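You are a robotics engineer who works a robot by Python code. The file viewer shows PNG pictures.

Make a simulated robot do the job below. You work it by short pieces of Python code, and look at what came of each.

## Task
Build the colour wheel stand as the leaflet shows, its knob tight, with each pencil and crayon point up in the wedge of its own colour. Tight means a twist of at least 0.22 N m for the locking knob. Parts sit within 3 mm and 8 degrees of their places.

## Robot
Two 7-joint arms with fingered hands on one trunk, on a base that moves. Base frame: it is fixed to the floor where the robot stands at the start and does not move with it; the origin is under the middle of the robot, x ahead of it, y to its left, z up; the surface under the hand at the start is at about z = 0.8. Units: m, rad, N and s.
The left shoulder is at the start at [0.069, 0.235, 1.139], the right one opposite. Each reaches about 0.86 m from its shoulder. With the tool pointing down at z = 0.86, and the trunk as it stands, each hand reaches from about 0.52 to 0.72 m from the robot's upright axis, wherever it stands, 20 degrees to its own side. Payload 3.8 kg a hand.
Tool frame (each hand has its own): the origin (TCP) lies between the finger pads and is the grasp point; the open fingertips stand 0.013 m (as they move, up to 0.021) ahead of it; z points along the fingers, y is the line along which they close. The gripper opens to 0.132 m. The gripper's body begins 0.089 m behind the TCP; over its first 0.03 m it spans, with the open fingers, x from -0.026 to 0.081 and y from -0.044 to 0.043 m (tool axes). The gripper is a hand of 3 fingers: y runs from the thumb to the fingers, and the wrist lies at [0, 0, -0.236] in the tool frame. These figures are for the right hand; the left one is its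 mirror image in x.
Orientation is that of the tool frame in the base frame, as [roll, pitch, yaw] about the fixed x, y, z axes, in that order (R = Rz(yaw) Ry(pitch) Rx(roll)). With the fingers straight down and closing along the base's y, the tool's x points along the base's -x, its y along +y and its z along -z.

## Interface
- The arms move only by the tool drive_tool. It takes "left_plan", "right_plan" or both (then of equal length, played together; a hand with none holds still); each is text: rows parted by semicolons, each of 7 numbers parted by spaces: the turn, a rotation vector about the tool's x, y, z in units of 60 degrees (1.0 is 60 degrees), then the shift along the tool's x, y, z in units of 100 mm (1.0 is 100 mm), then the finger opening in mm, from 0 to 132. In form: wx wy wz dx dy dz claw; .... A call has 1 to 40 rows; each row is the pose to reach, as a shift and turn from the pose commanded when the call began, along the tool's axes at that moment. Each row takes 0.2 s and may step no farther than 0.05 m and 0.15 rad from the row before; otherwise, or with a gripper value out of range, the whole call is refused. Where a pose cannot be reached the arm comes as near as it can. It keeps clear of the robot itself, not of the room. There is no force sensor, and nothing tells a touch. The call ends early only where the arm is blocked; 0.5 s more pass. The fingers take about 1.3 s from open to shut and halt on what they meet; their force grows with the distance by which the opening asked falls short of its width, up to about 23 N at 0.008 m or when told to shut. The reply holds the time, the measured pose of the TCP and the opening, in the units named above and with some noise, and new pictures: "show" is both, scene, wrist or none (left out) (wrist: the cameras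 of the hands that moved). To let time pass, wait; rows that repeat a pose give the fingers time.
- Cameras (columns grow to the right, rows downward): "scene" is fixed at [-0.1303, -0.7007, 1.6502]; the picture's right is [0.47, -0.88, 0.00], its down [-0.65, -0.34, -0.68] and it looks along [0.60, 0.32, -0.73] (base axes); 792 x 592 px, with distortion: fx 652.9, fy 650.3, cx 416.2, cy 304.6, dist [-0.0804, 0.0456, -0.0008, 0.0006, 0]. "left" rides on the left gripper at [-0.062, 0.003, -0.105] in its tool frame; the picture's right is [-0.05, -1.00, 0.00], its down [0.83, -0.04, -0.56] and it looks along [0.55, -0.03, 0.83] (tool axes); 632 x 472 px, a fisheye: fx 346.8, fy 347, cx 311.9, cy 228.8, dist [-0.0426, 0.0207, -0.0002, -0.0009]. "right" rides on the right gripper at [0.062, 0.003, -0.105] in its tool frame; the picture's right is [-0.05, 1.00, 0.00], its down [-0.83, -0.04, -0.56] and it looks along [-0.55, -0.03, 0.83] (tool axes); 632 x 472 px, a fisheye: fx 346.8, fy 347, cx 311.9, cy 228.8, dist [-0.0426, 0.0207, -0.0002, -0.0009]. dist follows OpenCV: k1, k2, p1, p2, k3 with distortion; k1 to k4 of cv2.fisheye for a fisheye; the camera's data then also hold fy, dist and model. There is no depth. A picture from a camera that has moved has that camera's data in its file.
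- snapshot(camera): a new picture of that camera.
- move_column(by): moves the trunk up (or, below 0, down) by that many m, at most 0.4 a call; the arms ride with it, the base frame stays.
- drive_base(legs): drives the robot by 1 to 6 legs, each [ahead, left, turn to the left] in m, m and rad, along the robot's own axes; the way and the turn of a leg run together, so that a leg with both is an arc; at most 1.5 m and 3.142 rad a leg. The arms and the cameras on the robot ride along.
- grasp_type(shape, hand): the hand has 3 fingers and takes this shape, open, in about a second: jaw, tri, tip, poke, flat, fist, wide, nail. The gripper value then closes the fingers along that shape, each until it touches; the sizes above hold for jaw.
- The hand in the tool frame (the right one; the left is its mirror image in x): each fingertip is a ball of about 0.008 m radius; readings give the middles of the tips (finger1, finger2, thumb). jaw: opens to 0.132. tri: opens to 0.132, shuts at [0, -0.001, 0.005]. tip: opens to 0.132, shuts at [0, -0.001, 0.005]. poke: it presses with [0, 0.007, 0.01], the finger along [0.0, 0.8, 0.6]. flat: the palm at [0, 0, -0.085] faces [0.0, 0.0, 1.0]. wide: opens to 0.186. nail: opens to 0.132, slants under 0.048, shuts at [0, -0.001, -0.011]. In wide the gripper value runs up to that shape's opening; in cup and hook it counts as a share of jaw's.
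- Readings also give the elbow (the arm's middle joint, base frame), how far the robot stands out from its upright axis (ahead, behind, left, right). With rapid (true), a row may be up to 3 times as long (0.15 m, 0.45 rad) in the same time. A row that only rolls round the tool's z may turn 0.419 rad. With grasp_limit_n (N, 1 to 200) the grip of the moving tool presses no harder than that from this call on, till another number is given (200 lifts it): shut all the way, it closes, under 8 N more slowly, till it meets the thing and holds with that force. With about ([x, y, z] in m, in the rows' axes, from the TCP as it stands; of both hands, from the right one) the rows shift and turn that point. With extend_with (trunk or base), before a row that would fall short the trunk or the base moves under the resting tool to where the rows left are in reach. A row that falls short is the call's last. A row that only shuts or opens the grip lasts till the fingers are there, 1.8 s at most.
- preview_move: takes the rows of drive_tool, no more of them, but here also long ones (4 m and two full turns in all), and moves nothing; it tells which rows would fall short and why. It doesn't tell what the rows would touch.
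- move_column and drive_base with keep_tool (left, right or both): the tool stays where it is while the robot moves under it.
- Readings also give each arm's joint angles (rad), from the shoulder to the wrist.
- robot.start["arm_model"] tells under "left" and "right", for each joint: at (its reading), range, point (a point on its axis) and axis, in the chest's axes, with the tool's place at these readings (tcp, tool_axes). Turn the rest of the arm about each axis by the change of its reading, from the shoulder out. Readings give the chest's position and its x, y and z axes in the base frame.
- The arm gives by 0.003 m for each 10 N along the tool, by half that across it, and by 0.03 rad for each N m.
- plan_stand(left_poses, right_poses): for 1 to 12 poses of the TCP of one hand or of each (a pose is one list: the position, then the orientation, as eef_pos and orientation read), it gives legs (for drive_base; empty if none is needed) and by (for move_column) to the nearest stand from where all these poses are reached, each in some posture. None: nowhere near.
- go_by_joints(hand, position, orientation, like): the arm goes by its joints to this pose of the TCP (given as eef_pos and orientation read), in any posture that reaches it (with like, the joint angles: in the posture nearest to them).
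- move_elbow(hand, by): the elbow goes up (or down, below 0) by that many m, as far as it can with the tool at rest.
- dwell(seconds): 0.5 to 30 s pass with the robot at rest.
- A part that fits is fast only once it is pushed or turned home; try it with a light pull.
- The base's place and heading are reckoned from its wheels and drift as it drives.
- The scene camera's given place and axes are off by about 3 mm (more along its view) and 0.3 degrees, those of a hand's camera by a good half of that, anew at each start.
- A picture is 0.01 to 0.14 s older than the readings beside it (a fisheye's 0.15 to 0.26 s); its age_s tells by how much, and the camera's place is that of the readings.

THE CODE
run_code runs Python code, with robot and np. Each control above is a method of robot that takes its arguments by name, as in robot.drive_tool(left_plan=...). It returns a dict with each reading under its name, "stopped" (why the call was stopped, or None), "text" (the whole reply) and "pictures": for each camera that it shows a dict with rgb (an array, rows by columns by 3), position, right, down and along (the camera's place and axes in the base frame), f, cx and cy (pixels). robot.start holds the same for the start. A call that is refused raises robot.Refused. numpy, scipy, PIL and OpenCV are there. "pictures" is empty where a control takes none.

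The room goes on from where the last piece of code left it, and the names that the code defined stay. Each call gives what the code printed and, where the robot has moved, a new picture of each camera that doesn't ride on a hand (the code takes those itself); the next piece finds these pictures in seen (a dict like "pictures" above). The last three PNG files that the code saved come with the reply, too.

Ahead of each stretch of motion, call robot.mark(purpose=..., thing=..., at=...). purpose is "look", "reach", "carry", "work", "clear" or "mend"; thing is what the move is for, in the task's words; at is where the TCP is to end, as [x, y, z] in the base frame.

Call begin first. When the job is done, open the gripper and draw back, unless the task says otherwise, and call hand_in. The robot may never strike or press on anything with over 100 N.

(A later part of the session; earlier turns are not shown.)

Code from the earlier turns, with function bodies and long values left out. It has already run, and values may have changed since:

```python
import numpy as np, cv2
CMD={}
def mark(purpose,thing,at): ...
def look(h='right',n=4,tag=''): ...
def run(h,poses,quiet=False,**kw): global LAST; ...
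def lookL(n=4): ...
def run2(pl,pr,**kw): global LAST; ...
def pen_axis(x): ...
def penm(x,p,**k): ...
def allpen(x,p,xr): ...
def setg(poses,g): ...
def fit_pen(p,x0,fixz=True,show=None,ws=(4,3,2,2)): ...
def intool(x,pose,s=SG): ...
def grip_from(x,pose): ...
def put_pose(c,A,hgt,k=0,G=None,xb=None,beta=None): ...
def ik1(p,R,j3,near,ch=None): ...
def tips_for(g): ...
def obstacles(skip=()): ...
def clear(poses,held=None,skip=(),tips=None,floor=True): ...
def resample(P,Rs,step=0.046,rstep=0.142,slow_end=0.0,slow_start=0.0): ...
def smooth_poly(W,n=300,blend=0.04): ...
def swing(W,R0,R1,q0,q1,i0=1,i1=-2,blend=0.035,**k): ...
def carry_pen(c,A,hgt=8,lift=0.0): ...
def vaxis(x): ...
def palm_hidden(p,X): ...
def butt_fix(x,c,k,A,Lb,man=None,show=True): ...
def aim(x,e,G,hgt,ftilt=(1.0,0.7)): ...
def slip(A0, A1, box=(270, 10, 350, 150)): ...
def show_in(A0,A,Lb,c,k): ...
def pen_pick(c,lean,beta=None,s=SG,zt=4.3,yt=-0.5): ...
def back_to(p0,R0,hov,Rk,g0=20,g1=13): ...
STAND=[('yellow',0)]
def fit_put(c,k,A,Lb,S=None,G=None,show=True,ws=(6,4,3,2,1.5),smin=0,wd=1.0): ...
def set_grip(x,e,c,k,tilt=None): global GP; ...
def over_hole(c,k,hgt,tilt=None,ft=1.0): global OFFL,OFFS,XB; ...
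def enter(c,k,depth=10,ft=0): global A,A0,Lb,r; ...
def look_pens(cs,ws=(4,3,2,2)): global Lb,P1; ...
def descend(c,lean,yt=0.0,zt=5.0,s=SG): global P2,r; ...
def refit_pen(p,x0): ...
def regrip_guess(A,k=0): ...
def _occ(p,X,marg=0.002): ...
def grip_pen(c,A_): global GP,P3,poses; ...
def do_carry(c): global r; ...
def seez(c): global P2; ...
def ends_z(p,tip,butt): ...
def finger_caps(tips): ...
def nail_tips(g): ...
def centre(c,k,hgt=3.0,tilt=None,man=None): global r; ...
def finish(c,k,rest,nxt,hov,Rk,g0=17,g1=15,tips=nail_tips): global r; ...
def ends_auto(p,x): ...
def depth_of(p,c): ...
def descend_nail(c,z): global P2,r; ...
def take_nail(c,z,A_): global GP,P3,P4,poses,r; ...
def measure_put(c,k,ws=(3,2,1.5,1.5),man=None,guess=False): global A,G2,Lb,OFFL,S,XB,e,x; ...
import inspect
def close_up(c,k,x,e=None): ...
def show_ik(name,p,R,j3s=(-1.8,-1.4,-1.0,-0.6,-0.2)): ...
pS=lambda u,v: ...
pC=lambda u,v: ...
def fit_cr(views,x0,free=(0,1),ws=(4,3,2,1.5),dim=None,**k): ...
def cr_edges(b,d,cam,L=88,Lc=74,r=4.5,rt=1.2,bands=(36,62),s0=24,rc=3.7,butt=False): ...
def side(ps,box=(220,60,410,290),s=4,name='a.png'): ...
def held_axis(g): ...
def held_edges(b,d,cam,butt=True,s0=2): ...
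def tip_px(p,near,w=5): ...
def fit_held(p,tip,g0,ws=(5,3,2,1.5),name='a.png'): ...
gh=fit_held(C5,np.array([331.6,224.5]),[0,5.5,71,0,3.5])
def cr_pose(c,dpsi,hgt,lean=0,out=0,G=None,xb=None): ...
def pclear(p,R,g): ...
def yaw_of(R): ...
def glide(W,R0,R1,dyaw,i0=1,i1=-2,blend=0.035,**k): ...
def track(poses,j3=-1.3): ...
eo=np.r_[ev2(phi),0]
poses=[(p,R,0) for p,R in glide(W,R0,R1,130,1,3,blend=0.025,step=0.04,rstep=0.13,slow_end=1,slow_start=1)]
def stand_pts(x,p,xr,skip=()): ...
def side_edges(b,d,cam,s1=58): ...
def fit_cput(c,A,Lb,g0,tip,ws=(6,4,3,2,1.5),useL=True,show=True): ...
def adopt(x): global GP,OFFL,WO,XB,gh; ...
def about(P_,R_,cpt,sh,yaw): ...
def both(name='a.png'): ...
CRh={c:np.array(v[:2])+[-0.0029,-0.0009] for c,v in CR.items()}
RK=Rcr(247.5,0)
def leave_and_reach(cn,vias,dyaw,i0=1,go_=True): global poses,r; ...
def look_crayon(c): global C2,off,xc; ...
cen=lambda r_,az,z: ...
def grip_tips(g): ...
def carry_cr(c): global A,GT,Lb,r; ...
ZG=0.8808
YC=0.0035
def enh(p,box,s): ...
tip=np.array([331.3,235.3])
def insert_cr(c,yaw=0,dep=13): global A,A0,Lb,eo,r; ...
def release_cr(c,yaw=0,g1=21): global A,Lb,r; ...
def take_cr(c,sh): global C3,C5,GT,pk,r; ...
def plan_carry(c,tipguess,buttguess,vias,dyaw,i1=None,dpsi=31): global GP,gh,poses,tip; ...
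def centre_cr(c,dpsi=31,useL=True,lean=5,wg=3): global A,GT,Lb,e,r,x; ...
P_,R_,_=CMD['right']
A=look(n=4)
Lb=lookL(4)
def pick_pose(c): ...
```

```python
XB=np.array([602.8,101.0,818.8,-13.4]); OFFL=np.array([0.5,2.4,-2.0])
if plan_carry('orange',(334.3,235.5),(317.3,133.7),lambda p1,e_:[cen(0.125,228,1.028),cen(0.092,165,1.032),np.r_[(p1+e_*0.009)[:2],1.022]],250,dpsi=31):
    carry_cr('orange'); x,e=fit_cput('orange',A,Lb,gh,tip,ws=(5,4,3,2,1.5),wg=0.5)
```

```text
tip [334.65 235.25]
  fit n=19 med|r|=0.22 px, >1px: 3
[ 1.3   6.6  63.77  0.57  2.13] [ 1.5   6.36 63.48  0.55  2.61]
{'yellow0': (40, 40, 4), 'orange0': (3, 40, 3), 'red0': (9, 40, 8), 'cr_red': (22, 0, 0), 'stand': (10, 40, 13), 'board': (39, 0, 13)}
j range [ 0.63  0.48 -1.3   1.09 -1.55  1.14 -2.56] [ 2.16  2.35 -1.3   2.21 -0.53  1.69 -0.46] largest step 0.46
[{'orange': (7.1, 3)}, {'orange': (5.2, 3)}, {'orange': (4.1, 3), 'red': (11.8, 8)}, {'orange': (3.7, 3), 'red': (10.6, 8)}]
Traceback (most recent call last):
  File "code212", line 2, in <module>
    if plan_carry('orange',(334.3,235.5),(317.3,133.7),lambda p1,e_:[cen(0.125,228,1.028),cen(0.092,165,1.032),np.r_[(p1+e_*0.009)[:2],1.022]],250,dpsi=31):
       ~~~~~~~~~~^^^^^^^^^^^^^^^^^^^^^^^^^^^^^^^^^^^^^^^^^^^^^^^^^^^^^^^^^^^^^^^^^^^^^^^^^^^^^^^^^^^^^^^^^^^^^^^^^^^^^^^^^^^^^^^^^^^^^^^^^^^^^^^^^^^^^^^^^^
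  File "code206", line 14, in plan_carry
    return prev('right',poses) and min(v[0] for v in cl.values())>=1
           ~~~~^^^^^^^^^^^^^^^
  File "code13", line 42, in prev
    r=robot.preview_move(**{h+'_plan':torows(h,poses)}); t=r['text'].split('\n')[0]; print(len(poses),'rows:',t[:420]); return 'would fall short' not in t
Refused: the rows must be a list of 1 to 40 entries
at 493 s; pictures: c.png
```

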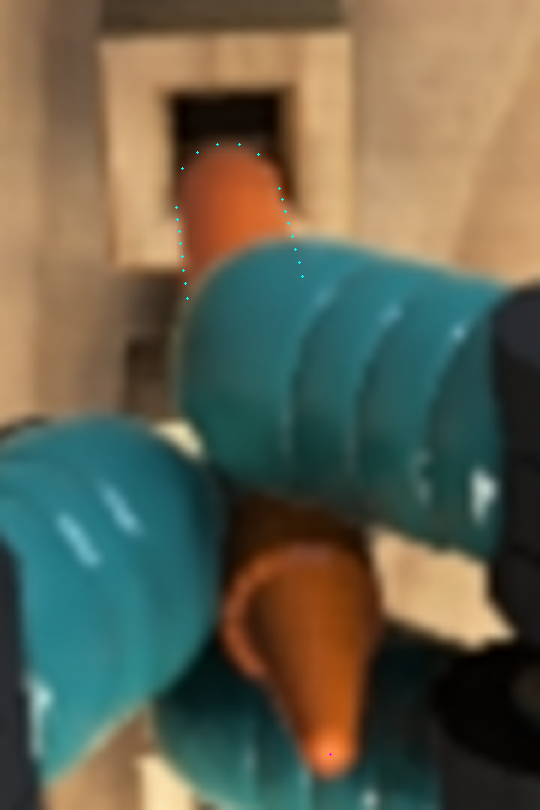

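```python
exec(inspect.getsource(plan_carry).replace("step=0.04,rstep=0.13","step=0.044,rstep=0.145"))
if plan_carry('orange',(334.3,235.5),(317.3,133.7),lambda p1,e_:[cen(0.125,228,1.028),cen(0.092,165,1.032),np.r_[(p1+e_*0.009)[:2],1.022]],250,dpsi=31) and len(poses)<=38:
    carry_cr('orange'); x,e=fit_cput('orange',A,Lb,gh,tip,ws=(5,4,3,2,1.5),wg=0.5)
```

```text
tip [334.65 235.25]
  fit n=19 med|r|=0.22 px, >1px: 3
[ 1.3   6.6  63.77  0.57  2.13] [ 1.5   6.36 63.48  0.55  2.61]
{'yellow0': (40, 36, 4), 'orange0': (3, 36, 3), 'red0': (9, 36, 8), 'cr_red': (22, 0, 0), 'stand': (10, 36, 13), 'board': (40, 0, 13)}
j range [ 0.63  0.48 -1.3   1.09 -1.55  1.14 -2.55] [ 2.16  2.35 -1.3   2.21 -0.53  1.69 -0.46] largest step 0.46
[{'orange': (7.5, 3)}, {'orange': (5.4, 3)}, {'orange': (4.2, 3), 'red': (11.9, 8)}, {'orange': (3.7, 3), 'red': (10.6, 8)}]
37 rows: every row is in reach
right t=500.7 pos [0.5799 0.1694 0.9315] err mm [ 2.2  1.1 -0.4] rot err deg [ 0.12  0.13 -0.  ] w 0.0 q [ 1.96  0.47 -1.3   1.34 -1.55  1.61 -2.55] elbow [ 0.5  -0.11  1.16] chest z 1.1276
[[0.012, 0.0062, 0.0045], [-0.012, 0.004, 0.0047], [-0.0004, -0.0063, 0.0026]]
read-cmd [ 2.2  1.1 -0.4] given-cmd [ 1.7  1.1 -0.6] rot [0.12 0.18 0.03]
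  fit n=291 med|r|=0.24 px, >1px: 28
grip [ 1.03  7.   63.54  1.53  1.22] stand [602.17 101.15 819.97 -13.56] offL [ 1.19  2.06 -3.28 -0.12  0.16] wedge [-0.54 -0.9 ]
butt-hole [2.47 5.09 7.84] radial,tangential [ 4.19 -3.81] lean out,tang [5.11 1.71]
at 501 s; pictures: scene, c.png, a.png, b.png
```

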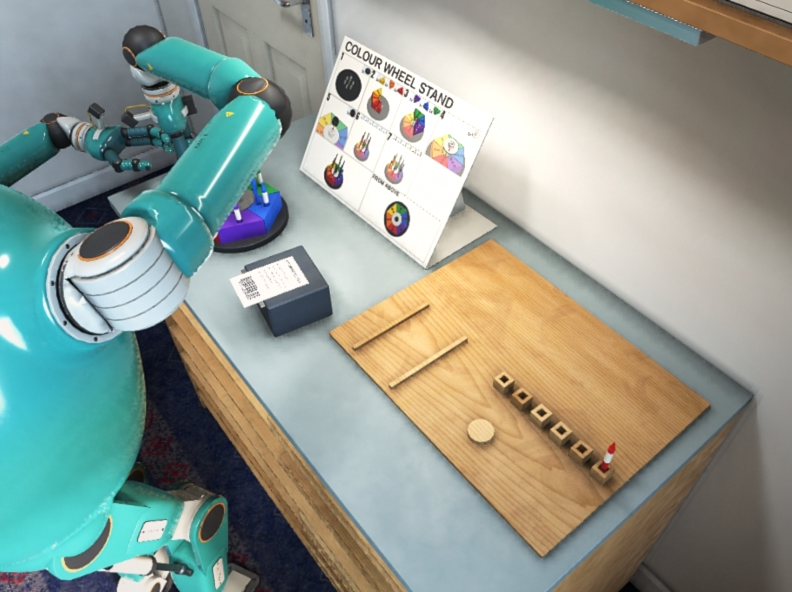

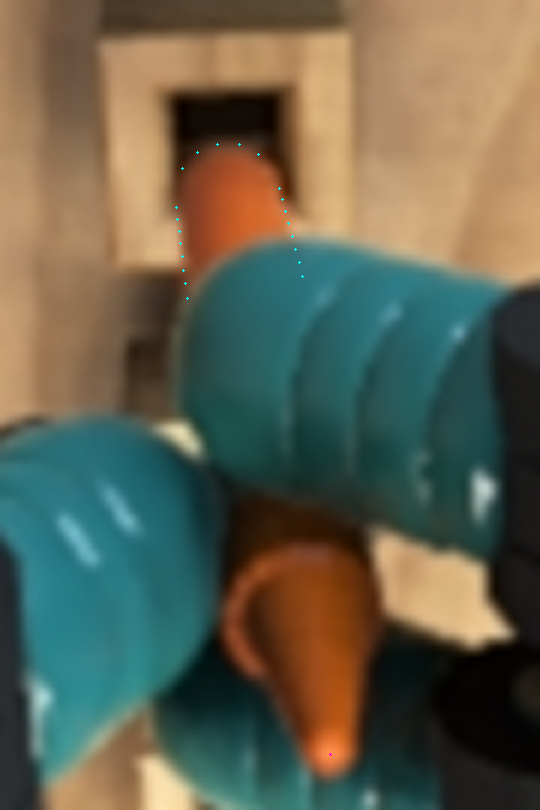

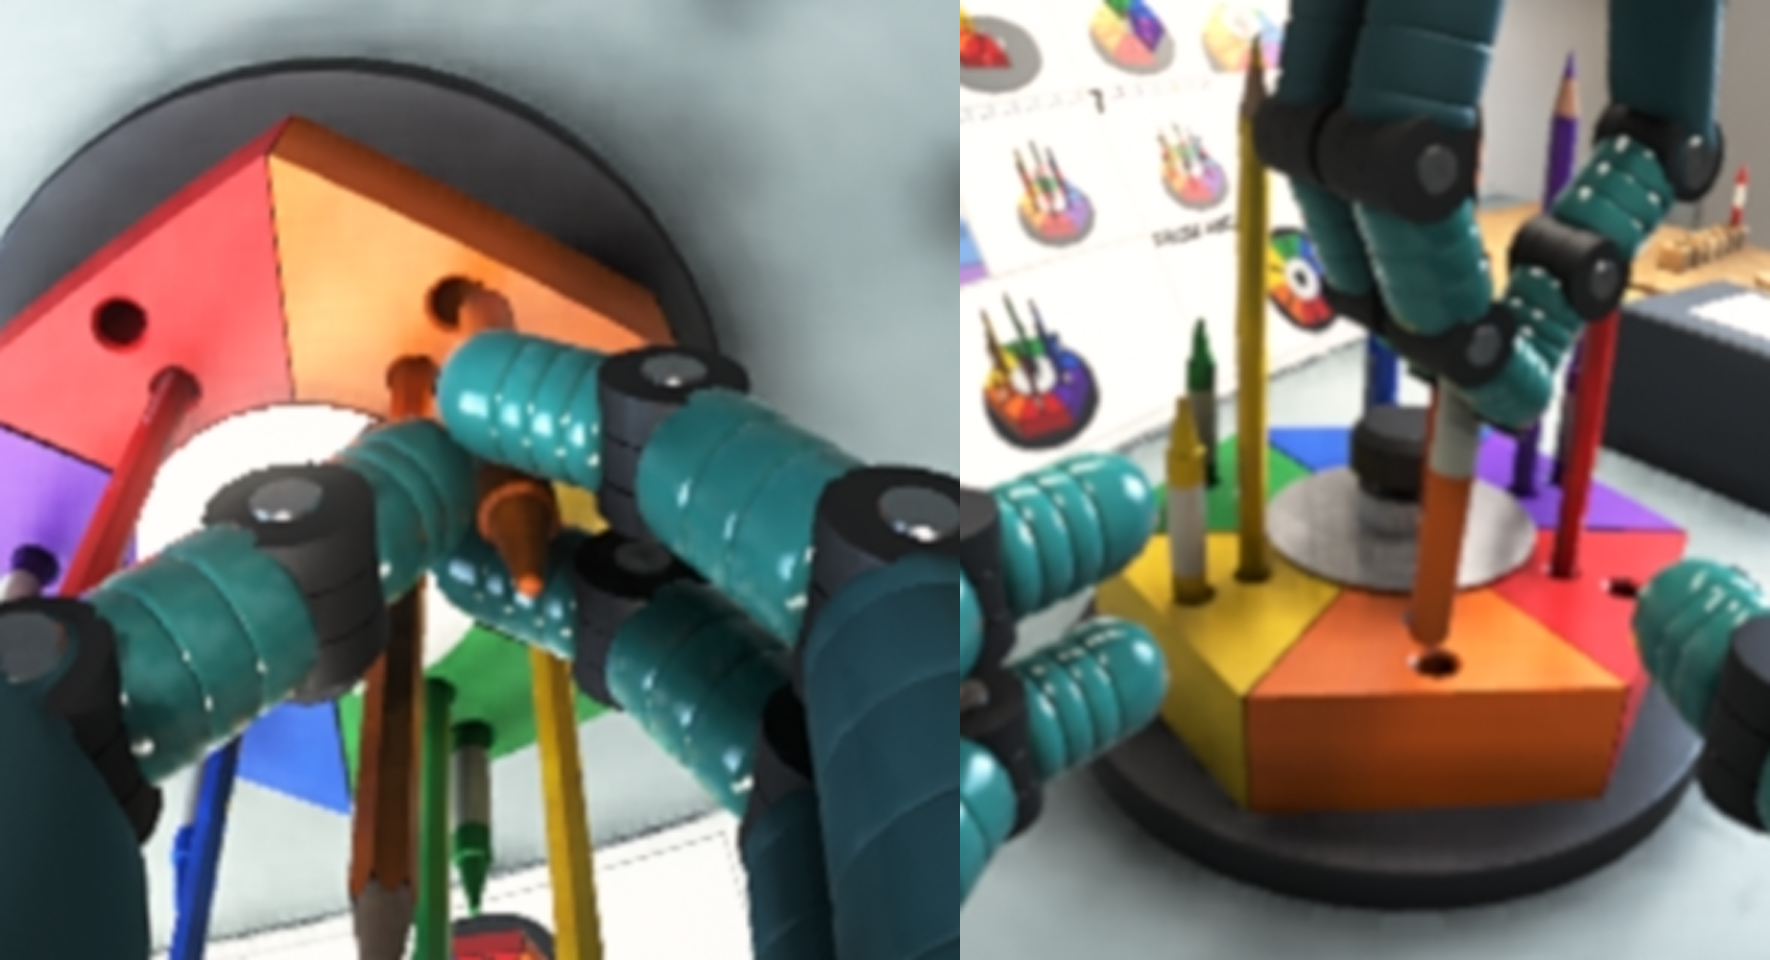

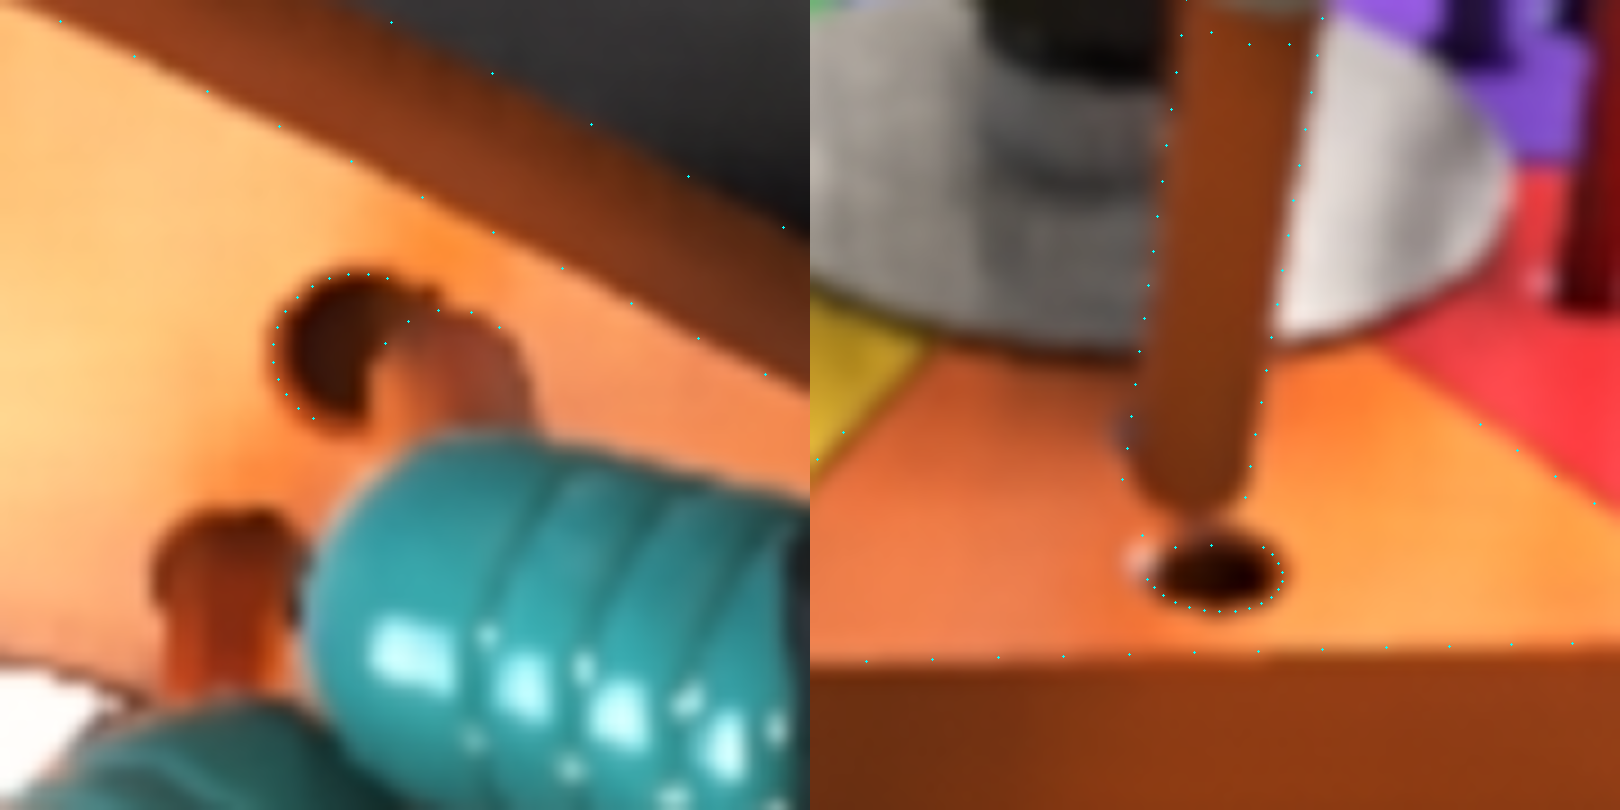

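```python
XB=x[5:9].copy(); OFFL=x[9:12].copy(); tip=np.array([335.4,234.9])
x,e=fit_cput('orange',A,Lb,[1.9,7.0,61.7,1.8,1.3],tip,ws=(3,2,1.5),wg=0.3)
```

```text
fit n=288 med|r|=0.23 px, >1px: 25
grip [ 1.23  7.17 63.32  1.68  1.3 ] stand [602.18 101.16 819.97 -13.55] offL [ 1.18  2.06 -3.25 -0.11  0.16] wedge [-0.53 -0.79]
butt-hole [2.47 5.08 8.07] radial,tangential [ 4.17 -3.81] lean out,tang [5.27 1.71]
at 501 s; pictures: b.png
```

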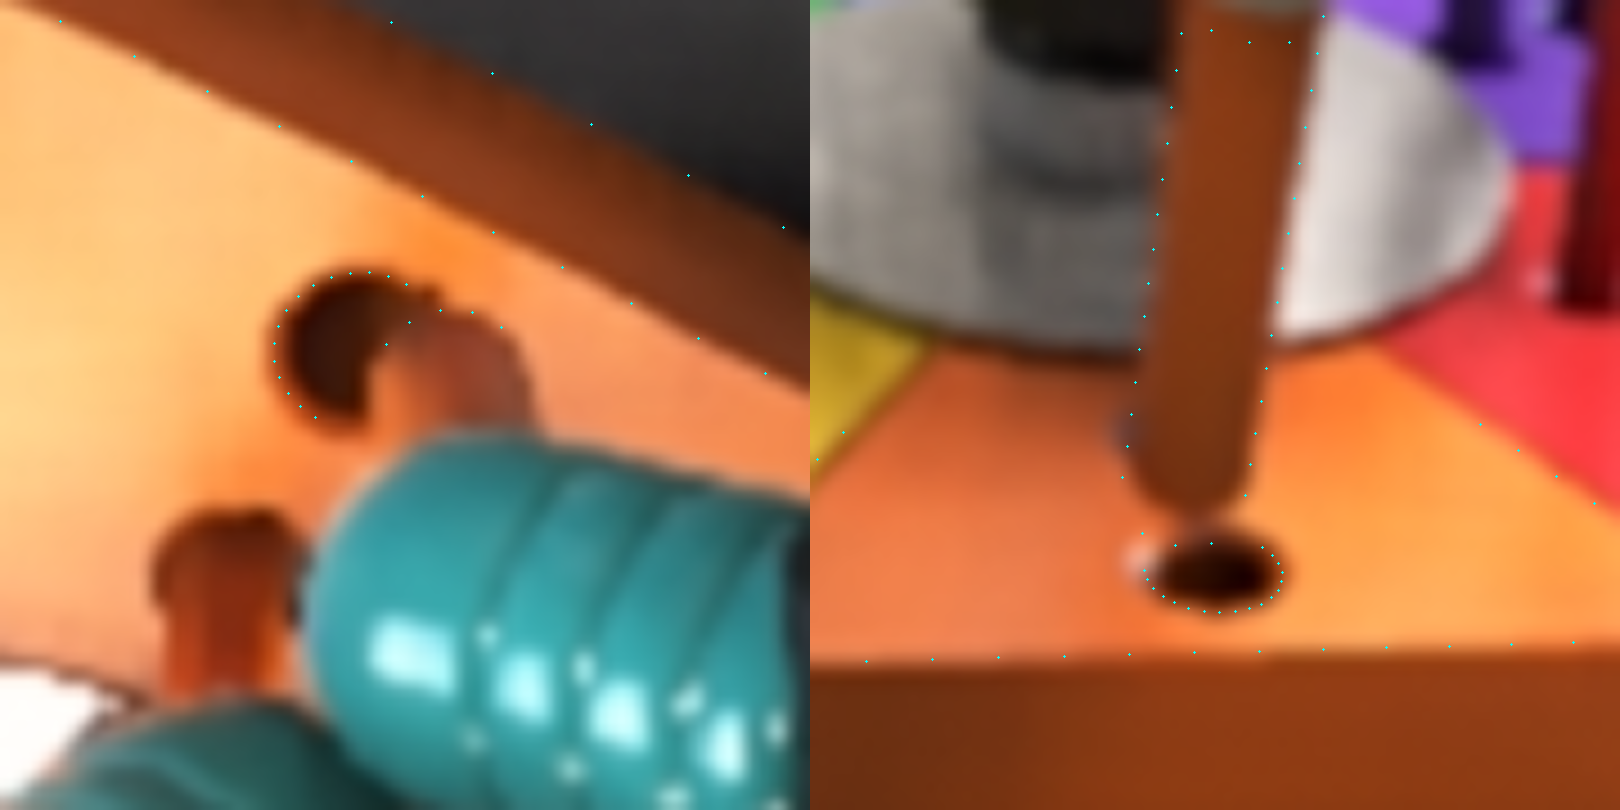

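```python
x,e=fit_cput('orange',A,Lb,[2.4,7.05,60.8,2.0,1.4],tip,ws=(1.5,1.5),wg=[0.3,8,0.3,0.3])
```

```text
fit n=296 med|r|=0.27 px, >1px: 23
grip [ 2.27  7.26 60.82  2.7   0.86] stand [602.14 101.01 819.54 -13.63] offL [ 1.19  2.21 -2.8  -0.1   0.18] wedge [-0.45 -0.67]
butt-hole [ 2.6   5.66 11.02] radial,tangential [ 4.7  -4.09] lean out,tang [5.91 2.62]
at 501 s; pictures: b.png
```

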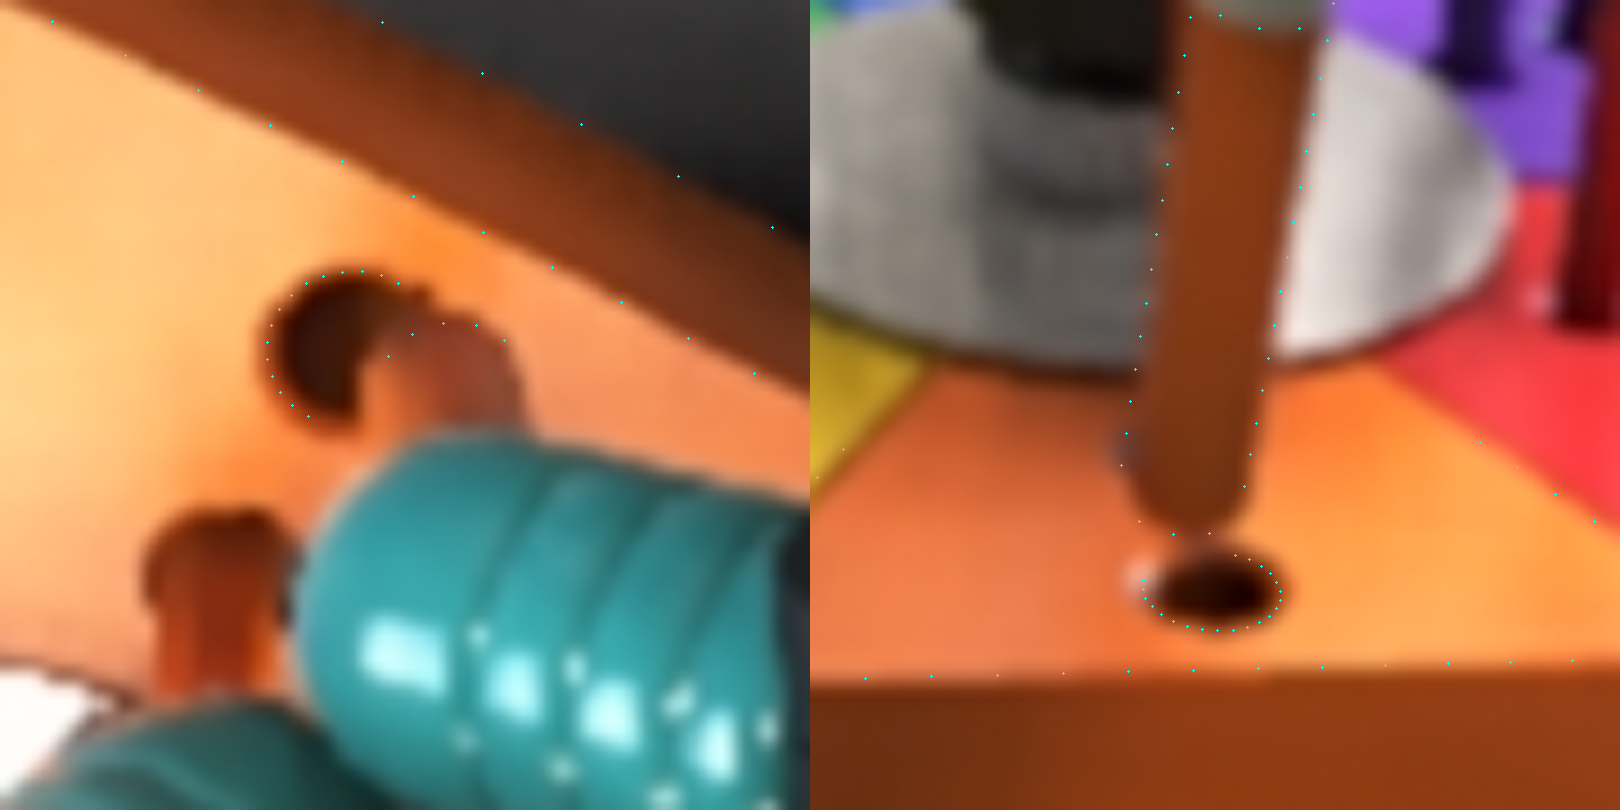

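```python
x[:5]=[2.3,7.1,61.1,2.1,1.45]; x[14:16]*=1.6
centre_cr('orange',dpsi=31,lean=5,wg=3)
```

```text
{'orange': (-1.9, 3), 'red': (3.3, 8)} 0.03421005249566607
right t=501.8 pos [0.5798 0.1642 0.9241] err mm [ 1.4  1.4 -0.3] rot err deg [ 0.18 -0.15 -0.16] w 0.0 q [ 1.94  0.48 -1.3   1.33 -1.54  1.61 -2.56] elbow [ 0.5  -0.11  1.16] chest z 1.1276
[[0.012, 0.0062, 0.0045], [-0.012, 0.004, 0.0047], [-0.0004, -0.0063, 0.0026]]
read-cmd [ 1.4  1.4 -0.3] given-cmd [ 1.6  0.9 -0.4] rot [ 0.04 -0.11 -0.19] [334. 238.] [335.4 234.9]
  fit n=281 med|r|=0.23 px, >1px: 20
grip [ 2.23  7.04 61.3   2.23  1.37] stand [601.51 101.18 819.63 -13.56] offL [ 1.91  1.68 -3.03 -0.18  0.12] wedge [-0.54 -1.03]
butt-hole [1.07 0.2  2.73] radial,tangential [-0.11 -1.08] lean out,tang [5.06 0.13]
at 502 s; pictures: scene, b.png
```

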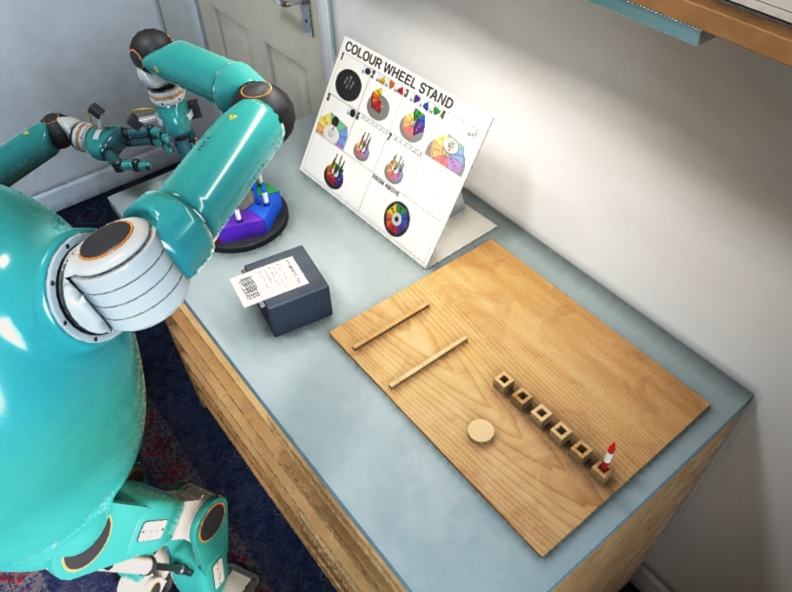

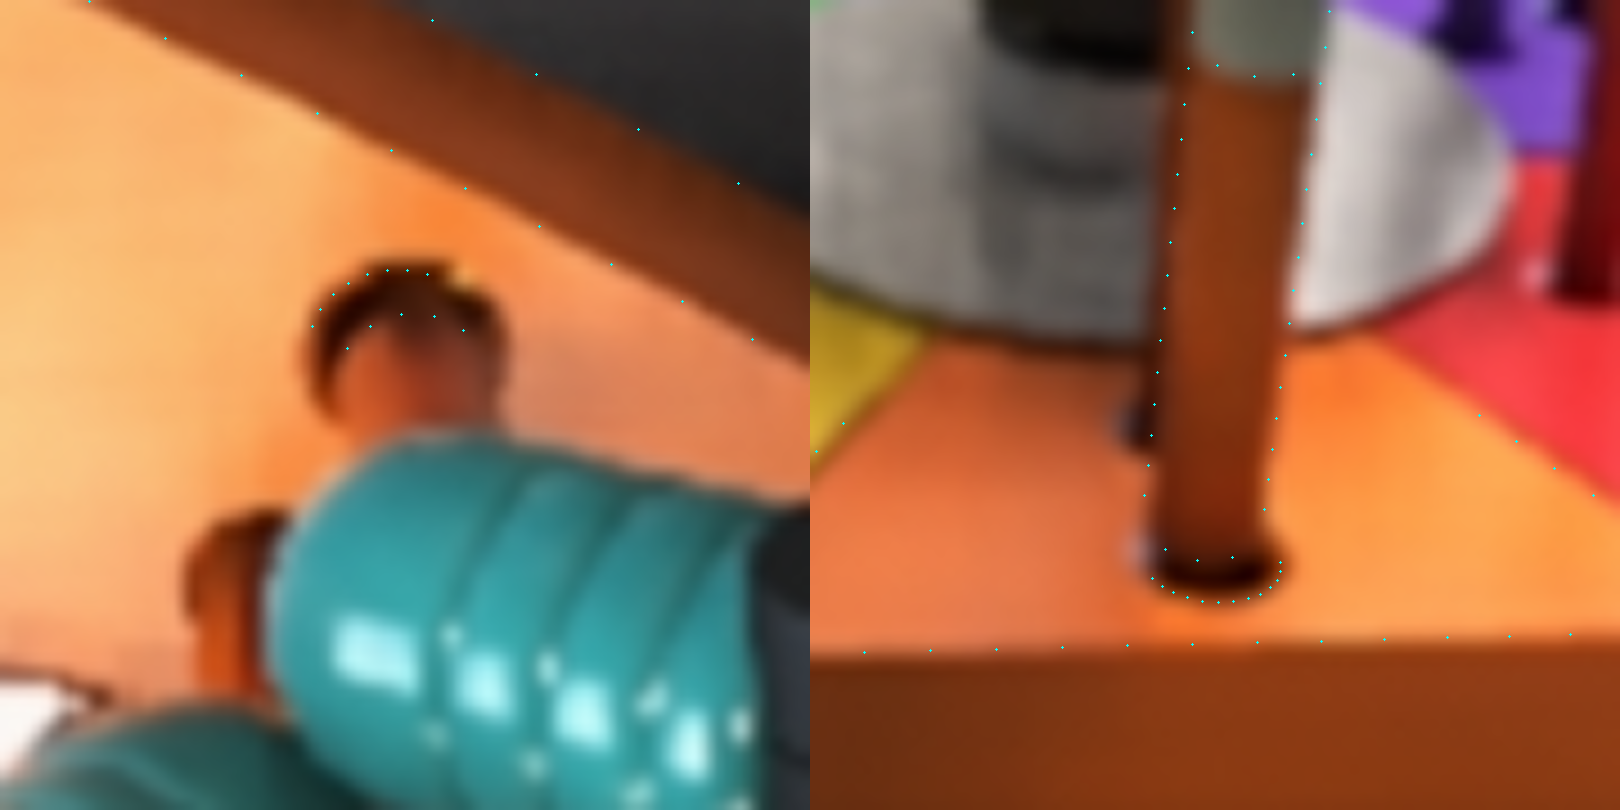

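```python
e=np.array([0.85,0.0,2.7]); insert_cr('orange',dep=12.5)
```

```text
{'orange': (-2.9, 3), 'red': (1.1, 8)} [0.5778 0.1618 0.9092]
right t=503.4 pos [0.5775 0.1625 0.9085] err mm [-0.3  0.7 -0.7] rot err deg [ 0.18 -0.15 -0.16] w 0.0 q [ 1.91  0.48 -1.32  1.35 -1.56  1.59 -2.55] elbow [ 0.5  -0.12  1.15] chest z 1.1275
[[0.0119, 0.0052, 0.0032], [-0.0126, 0.0024, 0.0039], [-0.0001, -0.0051, 0.0034]]
[332. 239.] [335.4 234.9]
at 503 s; pictures: scene, a.png
```

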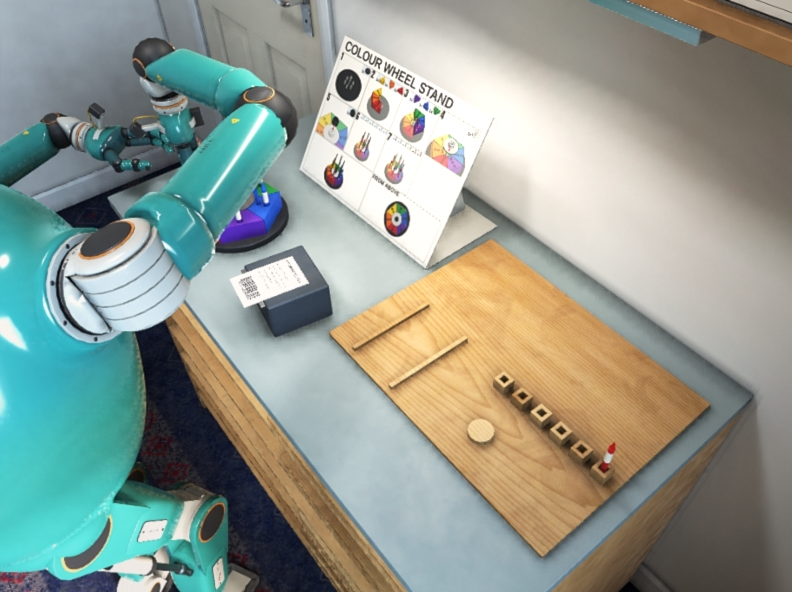

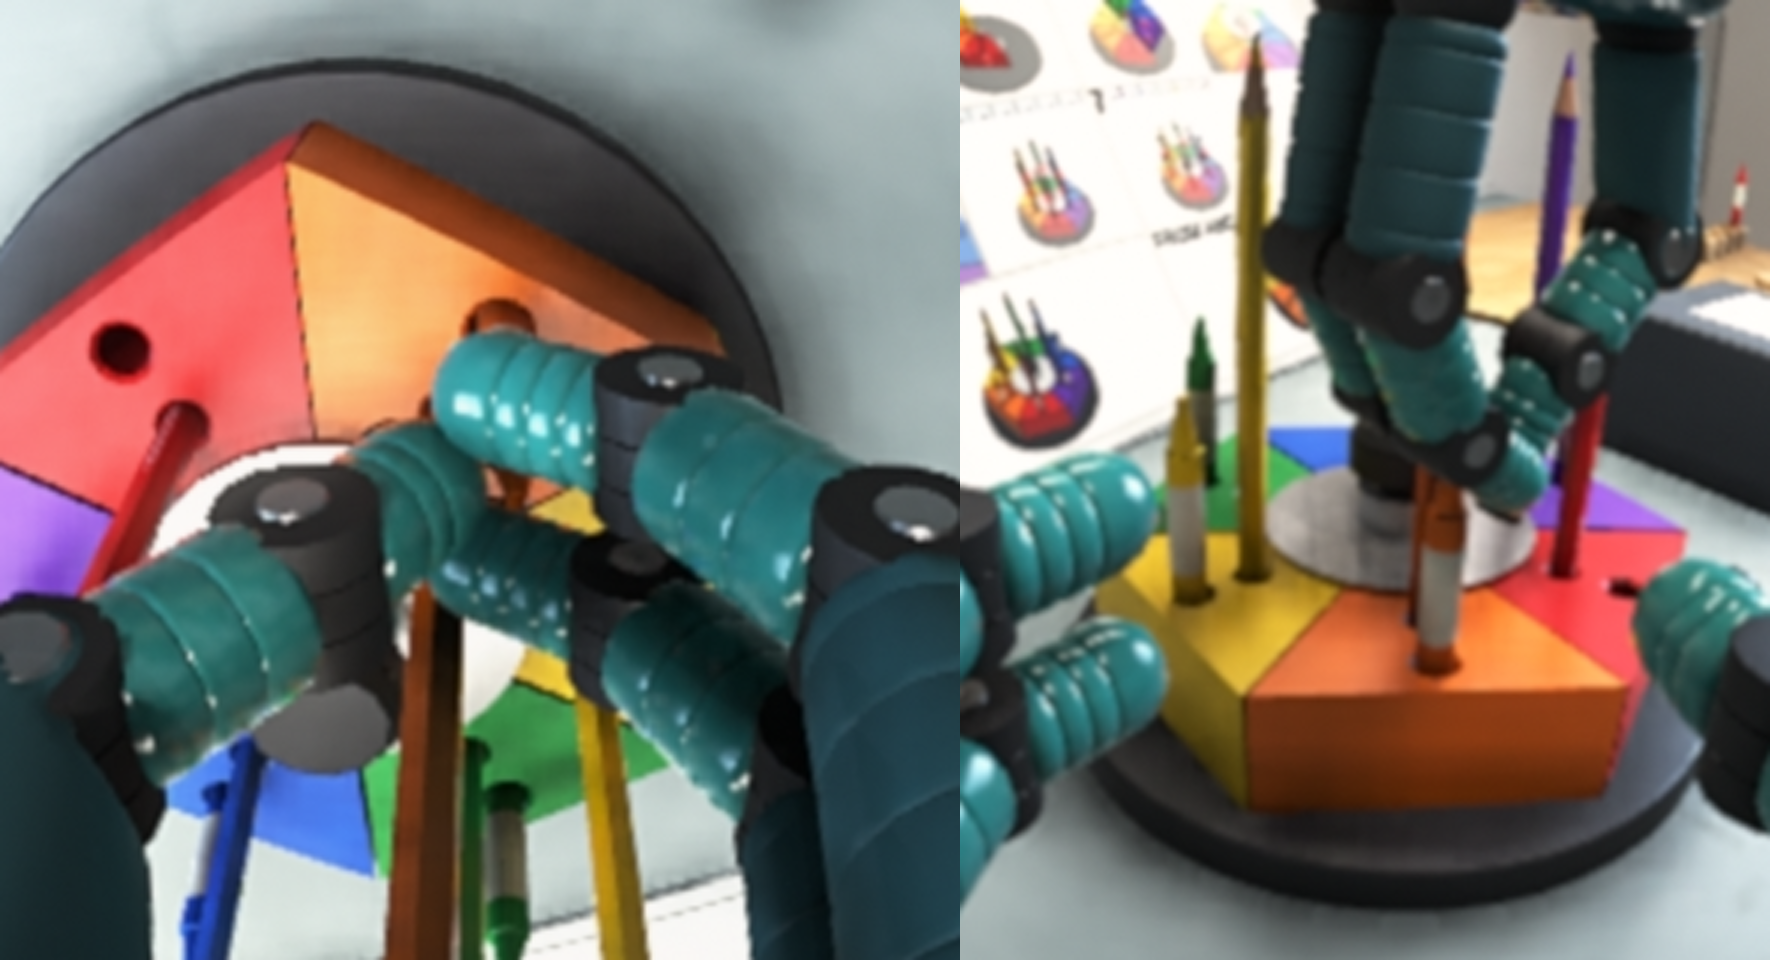

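```python
STAND.append(('orange',1))
P_,R_,_=CMD['right']; cpt=P_+R_@np.array([gh[0],gh[1],4.5])/1000
rows=[about(P_,R_,cpt,eo*ro/1000,yw)[:2]+(g,) for ro,yw,g in ((0.6,-1.5,10),(1.6,-3,19))]; print(pclear(*rows[-1]))
mark('clear','orange crayon',rows[-1][0]); r=run('right',rows,quiet=True)
A=look(n=4); Lb=lookL(4); both('c.png')
def pick_pose(c): return np.r_[CRh[c],ZG]-RK@np.array([0.0025,YC+0.0002,0])
v=lambda p,ex:[p+ex*0.006+eo*0.008+[0,0,0.03],np.r_[(p+ex*0.006+eo*0.008)[:2],1.02],cen(0.088,165,1.022),cen(0.13,230,1.012)]
leave_and_reach('red',v,-250,i0=2,go_=False); print(len(poses))
```

```text
{'orange': (5.5, 11), 'red': (4.5, 8)}
{'yellow0': (38, 0, 4), 'orange0': (10, 0, 11), 'red0': (8, 0, 8), 'purple0': (27, 9, 0), 'orange1': (4, 0, 3)}
j range [ 0.52  0.47 -1.3   0.85 -1.55  1.11 -2.52] [ 2.12  2.36 -1.3   2.24 -0.44  1.7  -0.24] largest step 0.57
Traceback (most recent call last):
  File "code218", line 8, in <module>
    leave_and_reach('red',v,-250,i0=2,go_=False); print(len(poses))
    ~~~~~~~~~~~~~~~^^^^^^^^^^^^^^^^^^^^^^^^^^^^^
  File "code187", line 11, in leave_and_reach
    cl=clear(poses,skip=[('src',cn)]); print(cl); track(poses); ok=prev('right',poses)
                                                                   ~~~~^^^^^^^^^^^^^^^
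  File "code13", line 42, in prev
    r=robot.preview_move(**{h+'_plan':torows(h,poses)}); t=r['text'].split('\n')[0]; print(len(poses),'rows:',t[:420]); return 'would fall short' not in t
Refused: the rows must be a list of 1 to 40 entries
at 504 s; pictures: scene, c.png
```

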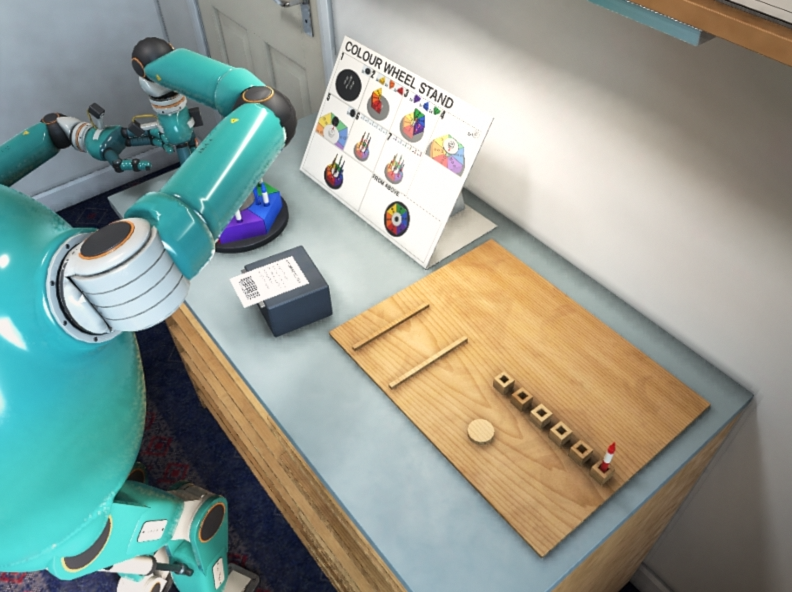

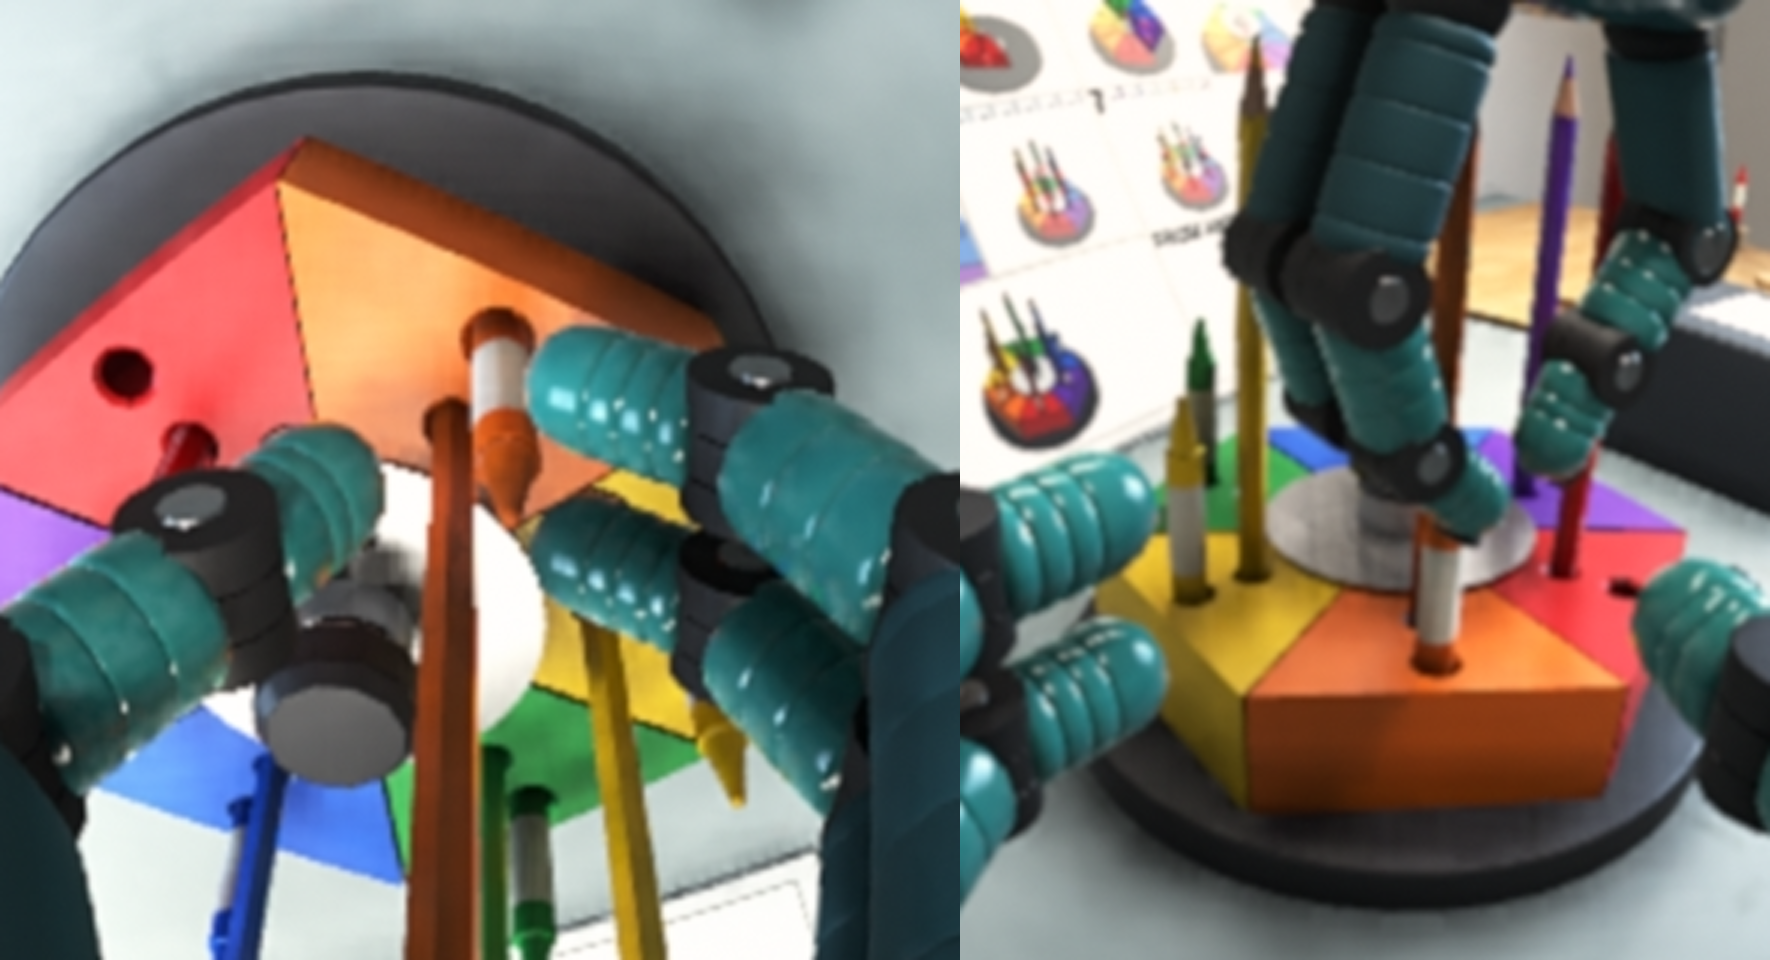

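```python
exec(inspect.getsource(leave_and_reach).replace("step=0.046,rstep=0.14","step=0.047,rstep=0.146").replace("if go_ and ok and","if go_ and ok and len(poses)<40 and"))
v=lambda p,ex:[p+ex*0.008+eo*0.009+[0,0,0.03],np.r_[(p+ex*0.008+eo*0.011)[:2],1.02],cen(0.088,165,1.022),cen(0.13,230,1.012)]
if leave_and_reach('red',v,-250,i0=1): look_crayon('red')
```

```text
{'yellow0': (39, 0, 4), 'orange0': (11, 0, 11), 'red0': (9, 0, 8), 'purple0': (25, 9, 0), 'orange1': (3, 0, 3)}
j range [ 0.52  0.46 -1.3   0.85 -1.55  1.12 -2.5 ] [ 2.13  2.36 -1.3   2.25 -0.44  1.68 -0.22] largest step 0.56
38 rows: every row is in reach
right t=512.5 pos [ 0.39   -0.7208  0.8813] err mm [0.2 0.3 0.5] rot err deg [ 0.09  0.06 -0.09] w 0.028 q [ 1.51  1.98 -2.15  0.85 -0.61  1.18 -0.56] elbow [ 0.24 -0.48  1.21] chest z 1.1262
read-cmd [0.2 0.3 0.5] given-cmd [-1.2 -0.7  0.3] rot [-0.07  0.06 -0.01] [[0.0118, 0.0219, 0.0057], [-0.012, 0.0225, 0.005], [-0.0003, -0.0227, 0.0044]]
  fit n=55 med|r|=0.31 px, >1px: 6
  fit n=55 med|r|=0.24 px, >1px: 6
[ 385.8 -720.9  811.     0.     0.     4.6   76.5   43.9   68.1   90. ] in tool [1.35 3.72 0.8 ]
at 512 s; pictures: scene, a.png
```

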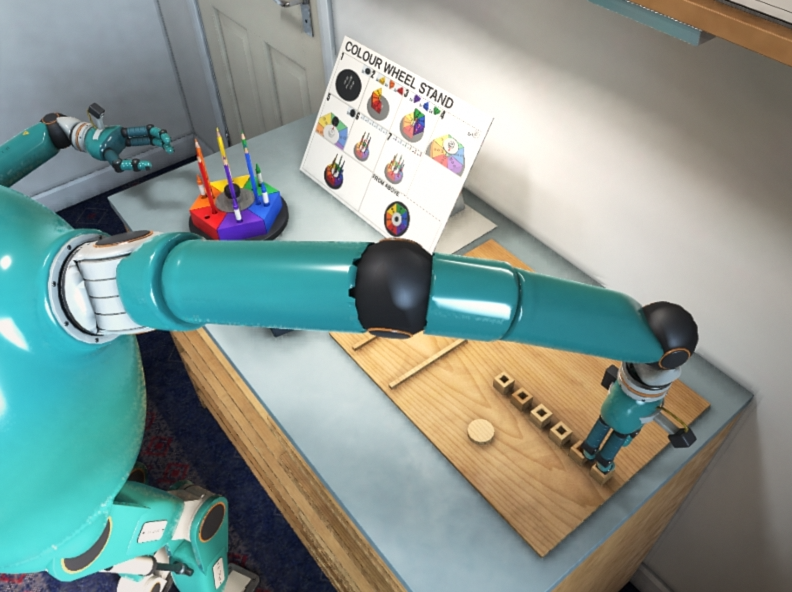

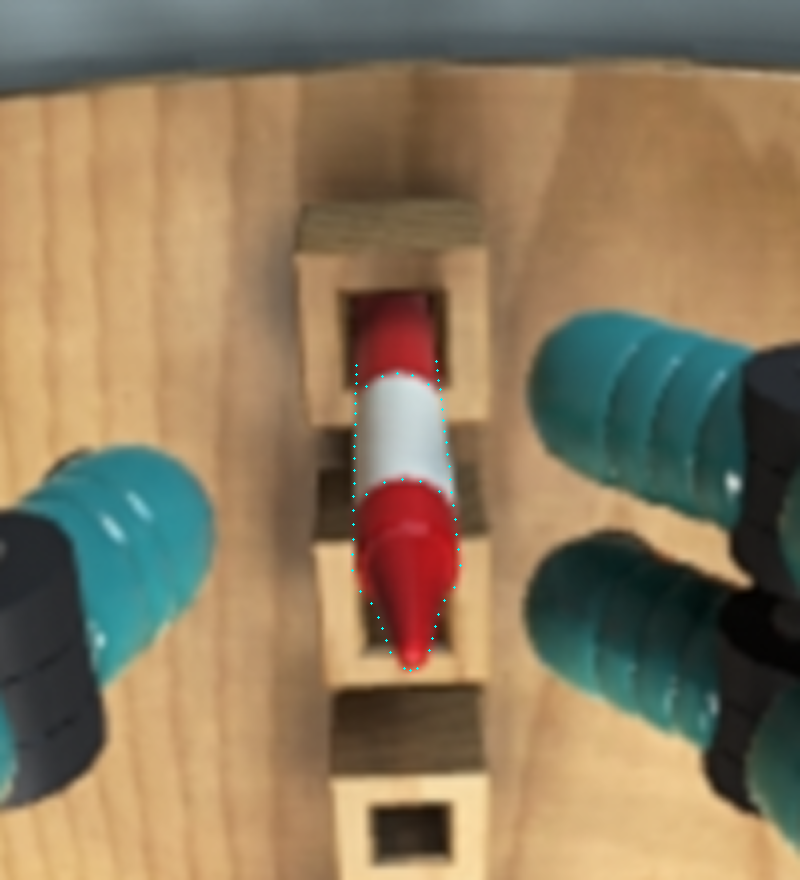

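```python
take_cr('red',(0,0,0))
```

```text
[[0.0117, 0.0066, 0.0049], [-0.0124, 0.0066, 0.0053], [-0.0002, -0.0089, 0.0041]]
right t=515.9 pos [ 0.3904 -0.7212  0.9094] err mm [ 0.6 -0.1 -0.4] rot err deg [0.09 0.06 0.03] w 0.0001 q [ 1.53  2.02 -2.05  0.85 -0.72  1.26 -0.52] elbow [ 0.23 -0.48  1.22] chest z 1.1262
[[0.012, 0.0062, 0.0051], [-0.0123, 0.0029, 0.0053], [-0.0001, -0.0062, 0.0034]]
at 516 s; pictures: scene, a.png
```

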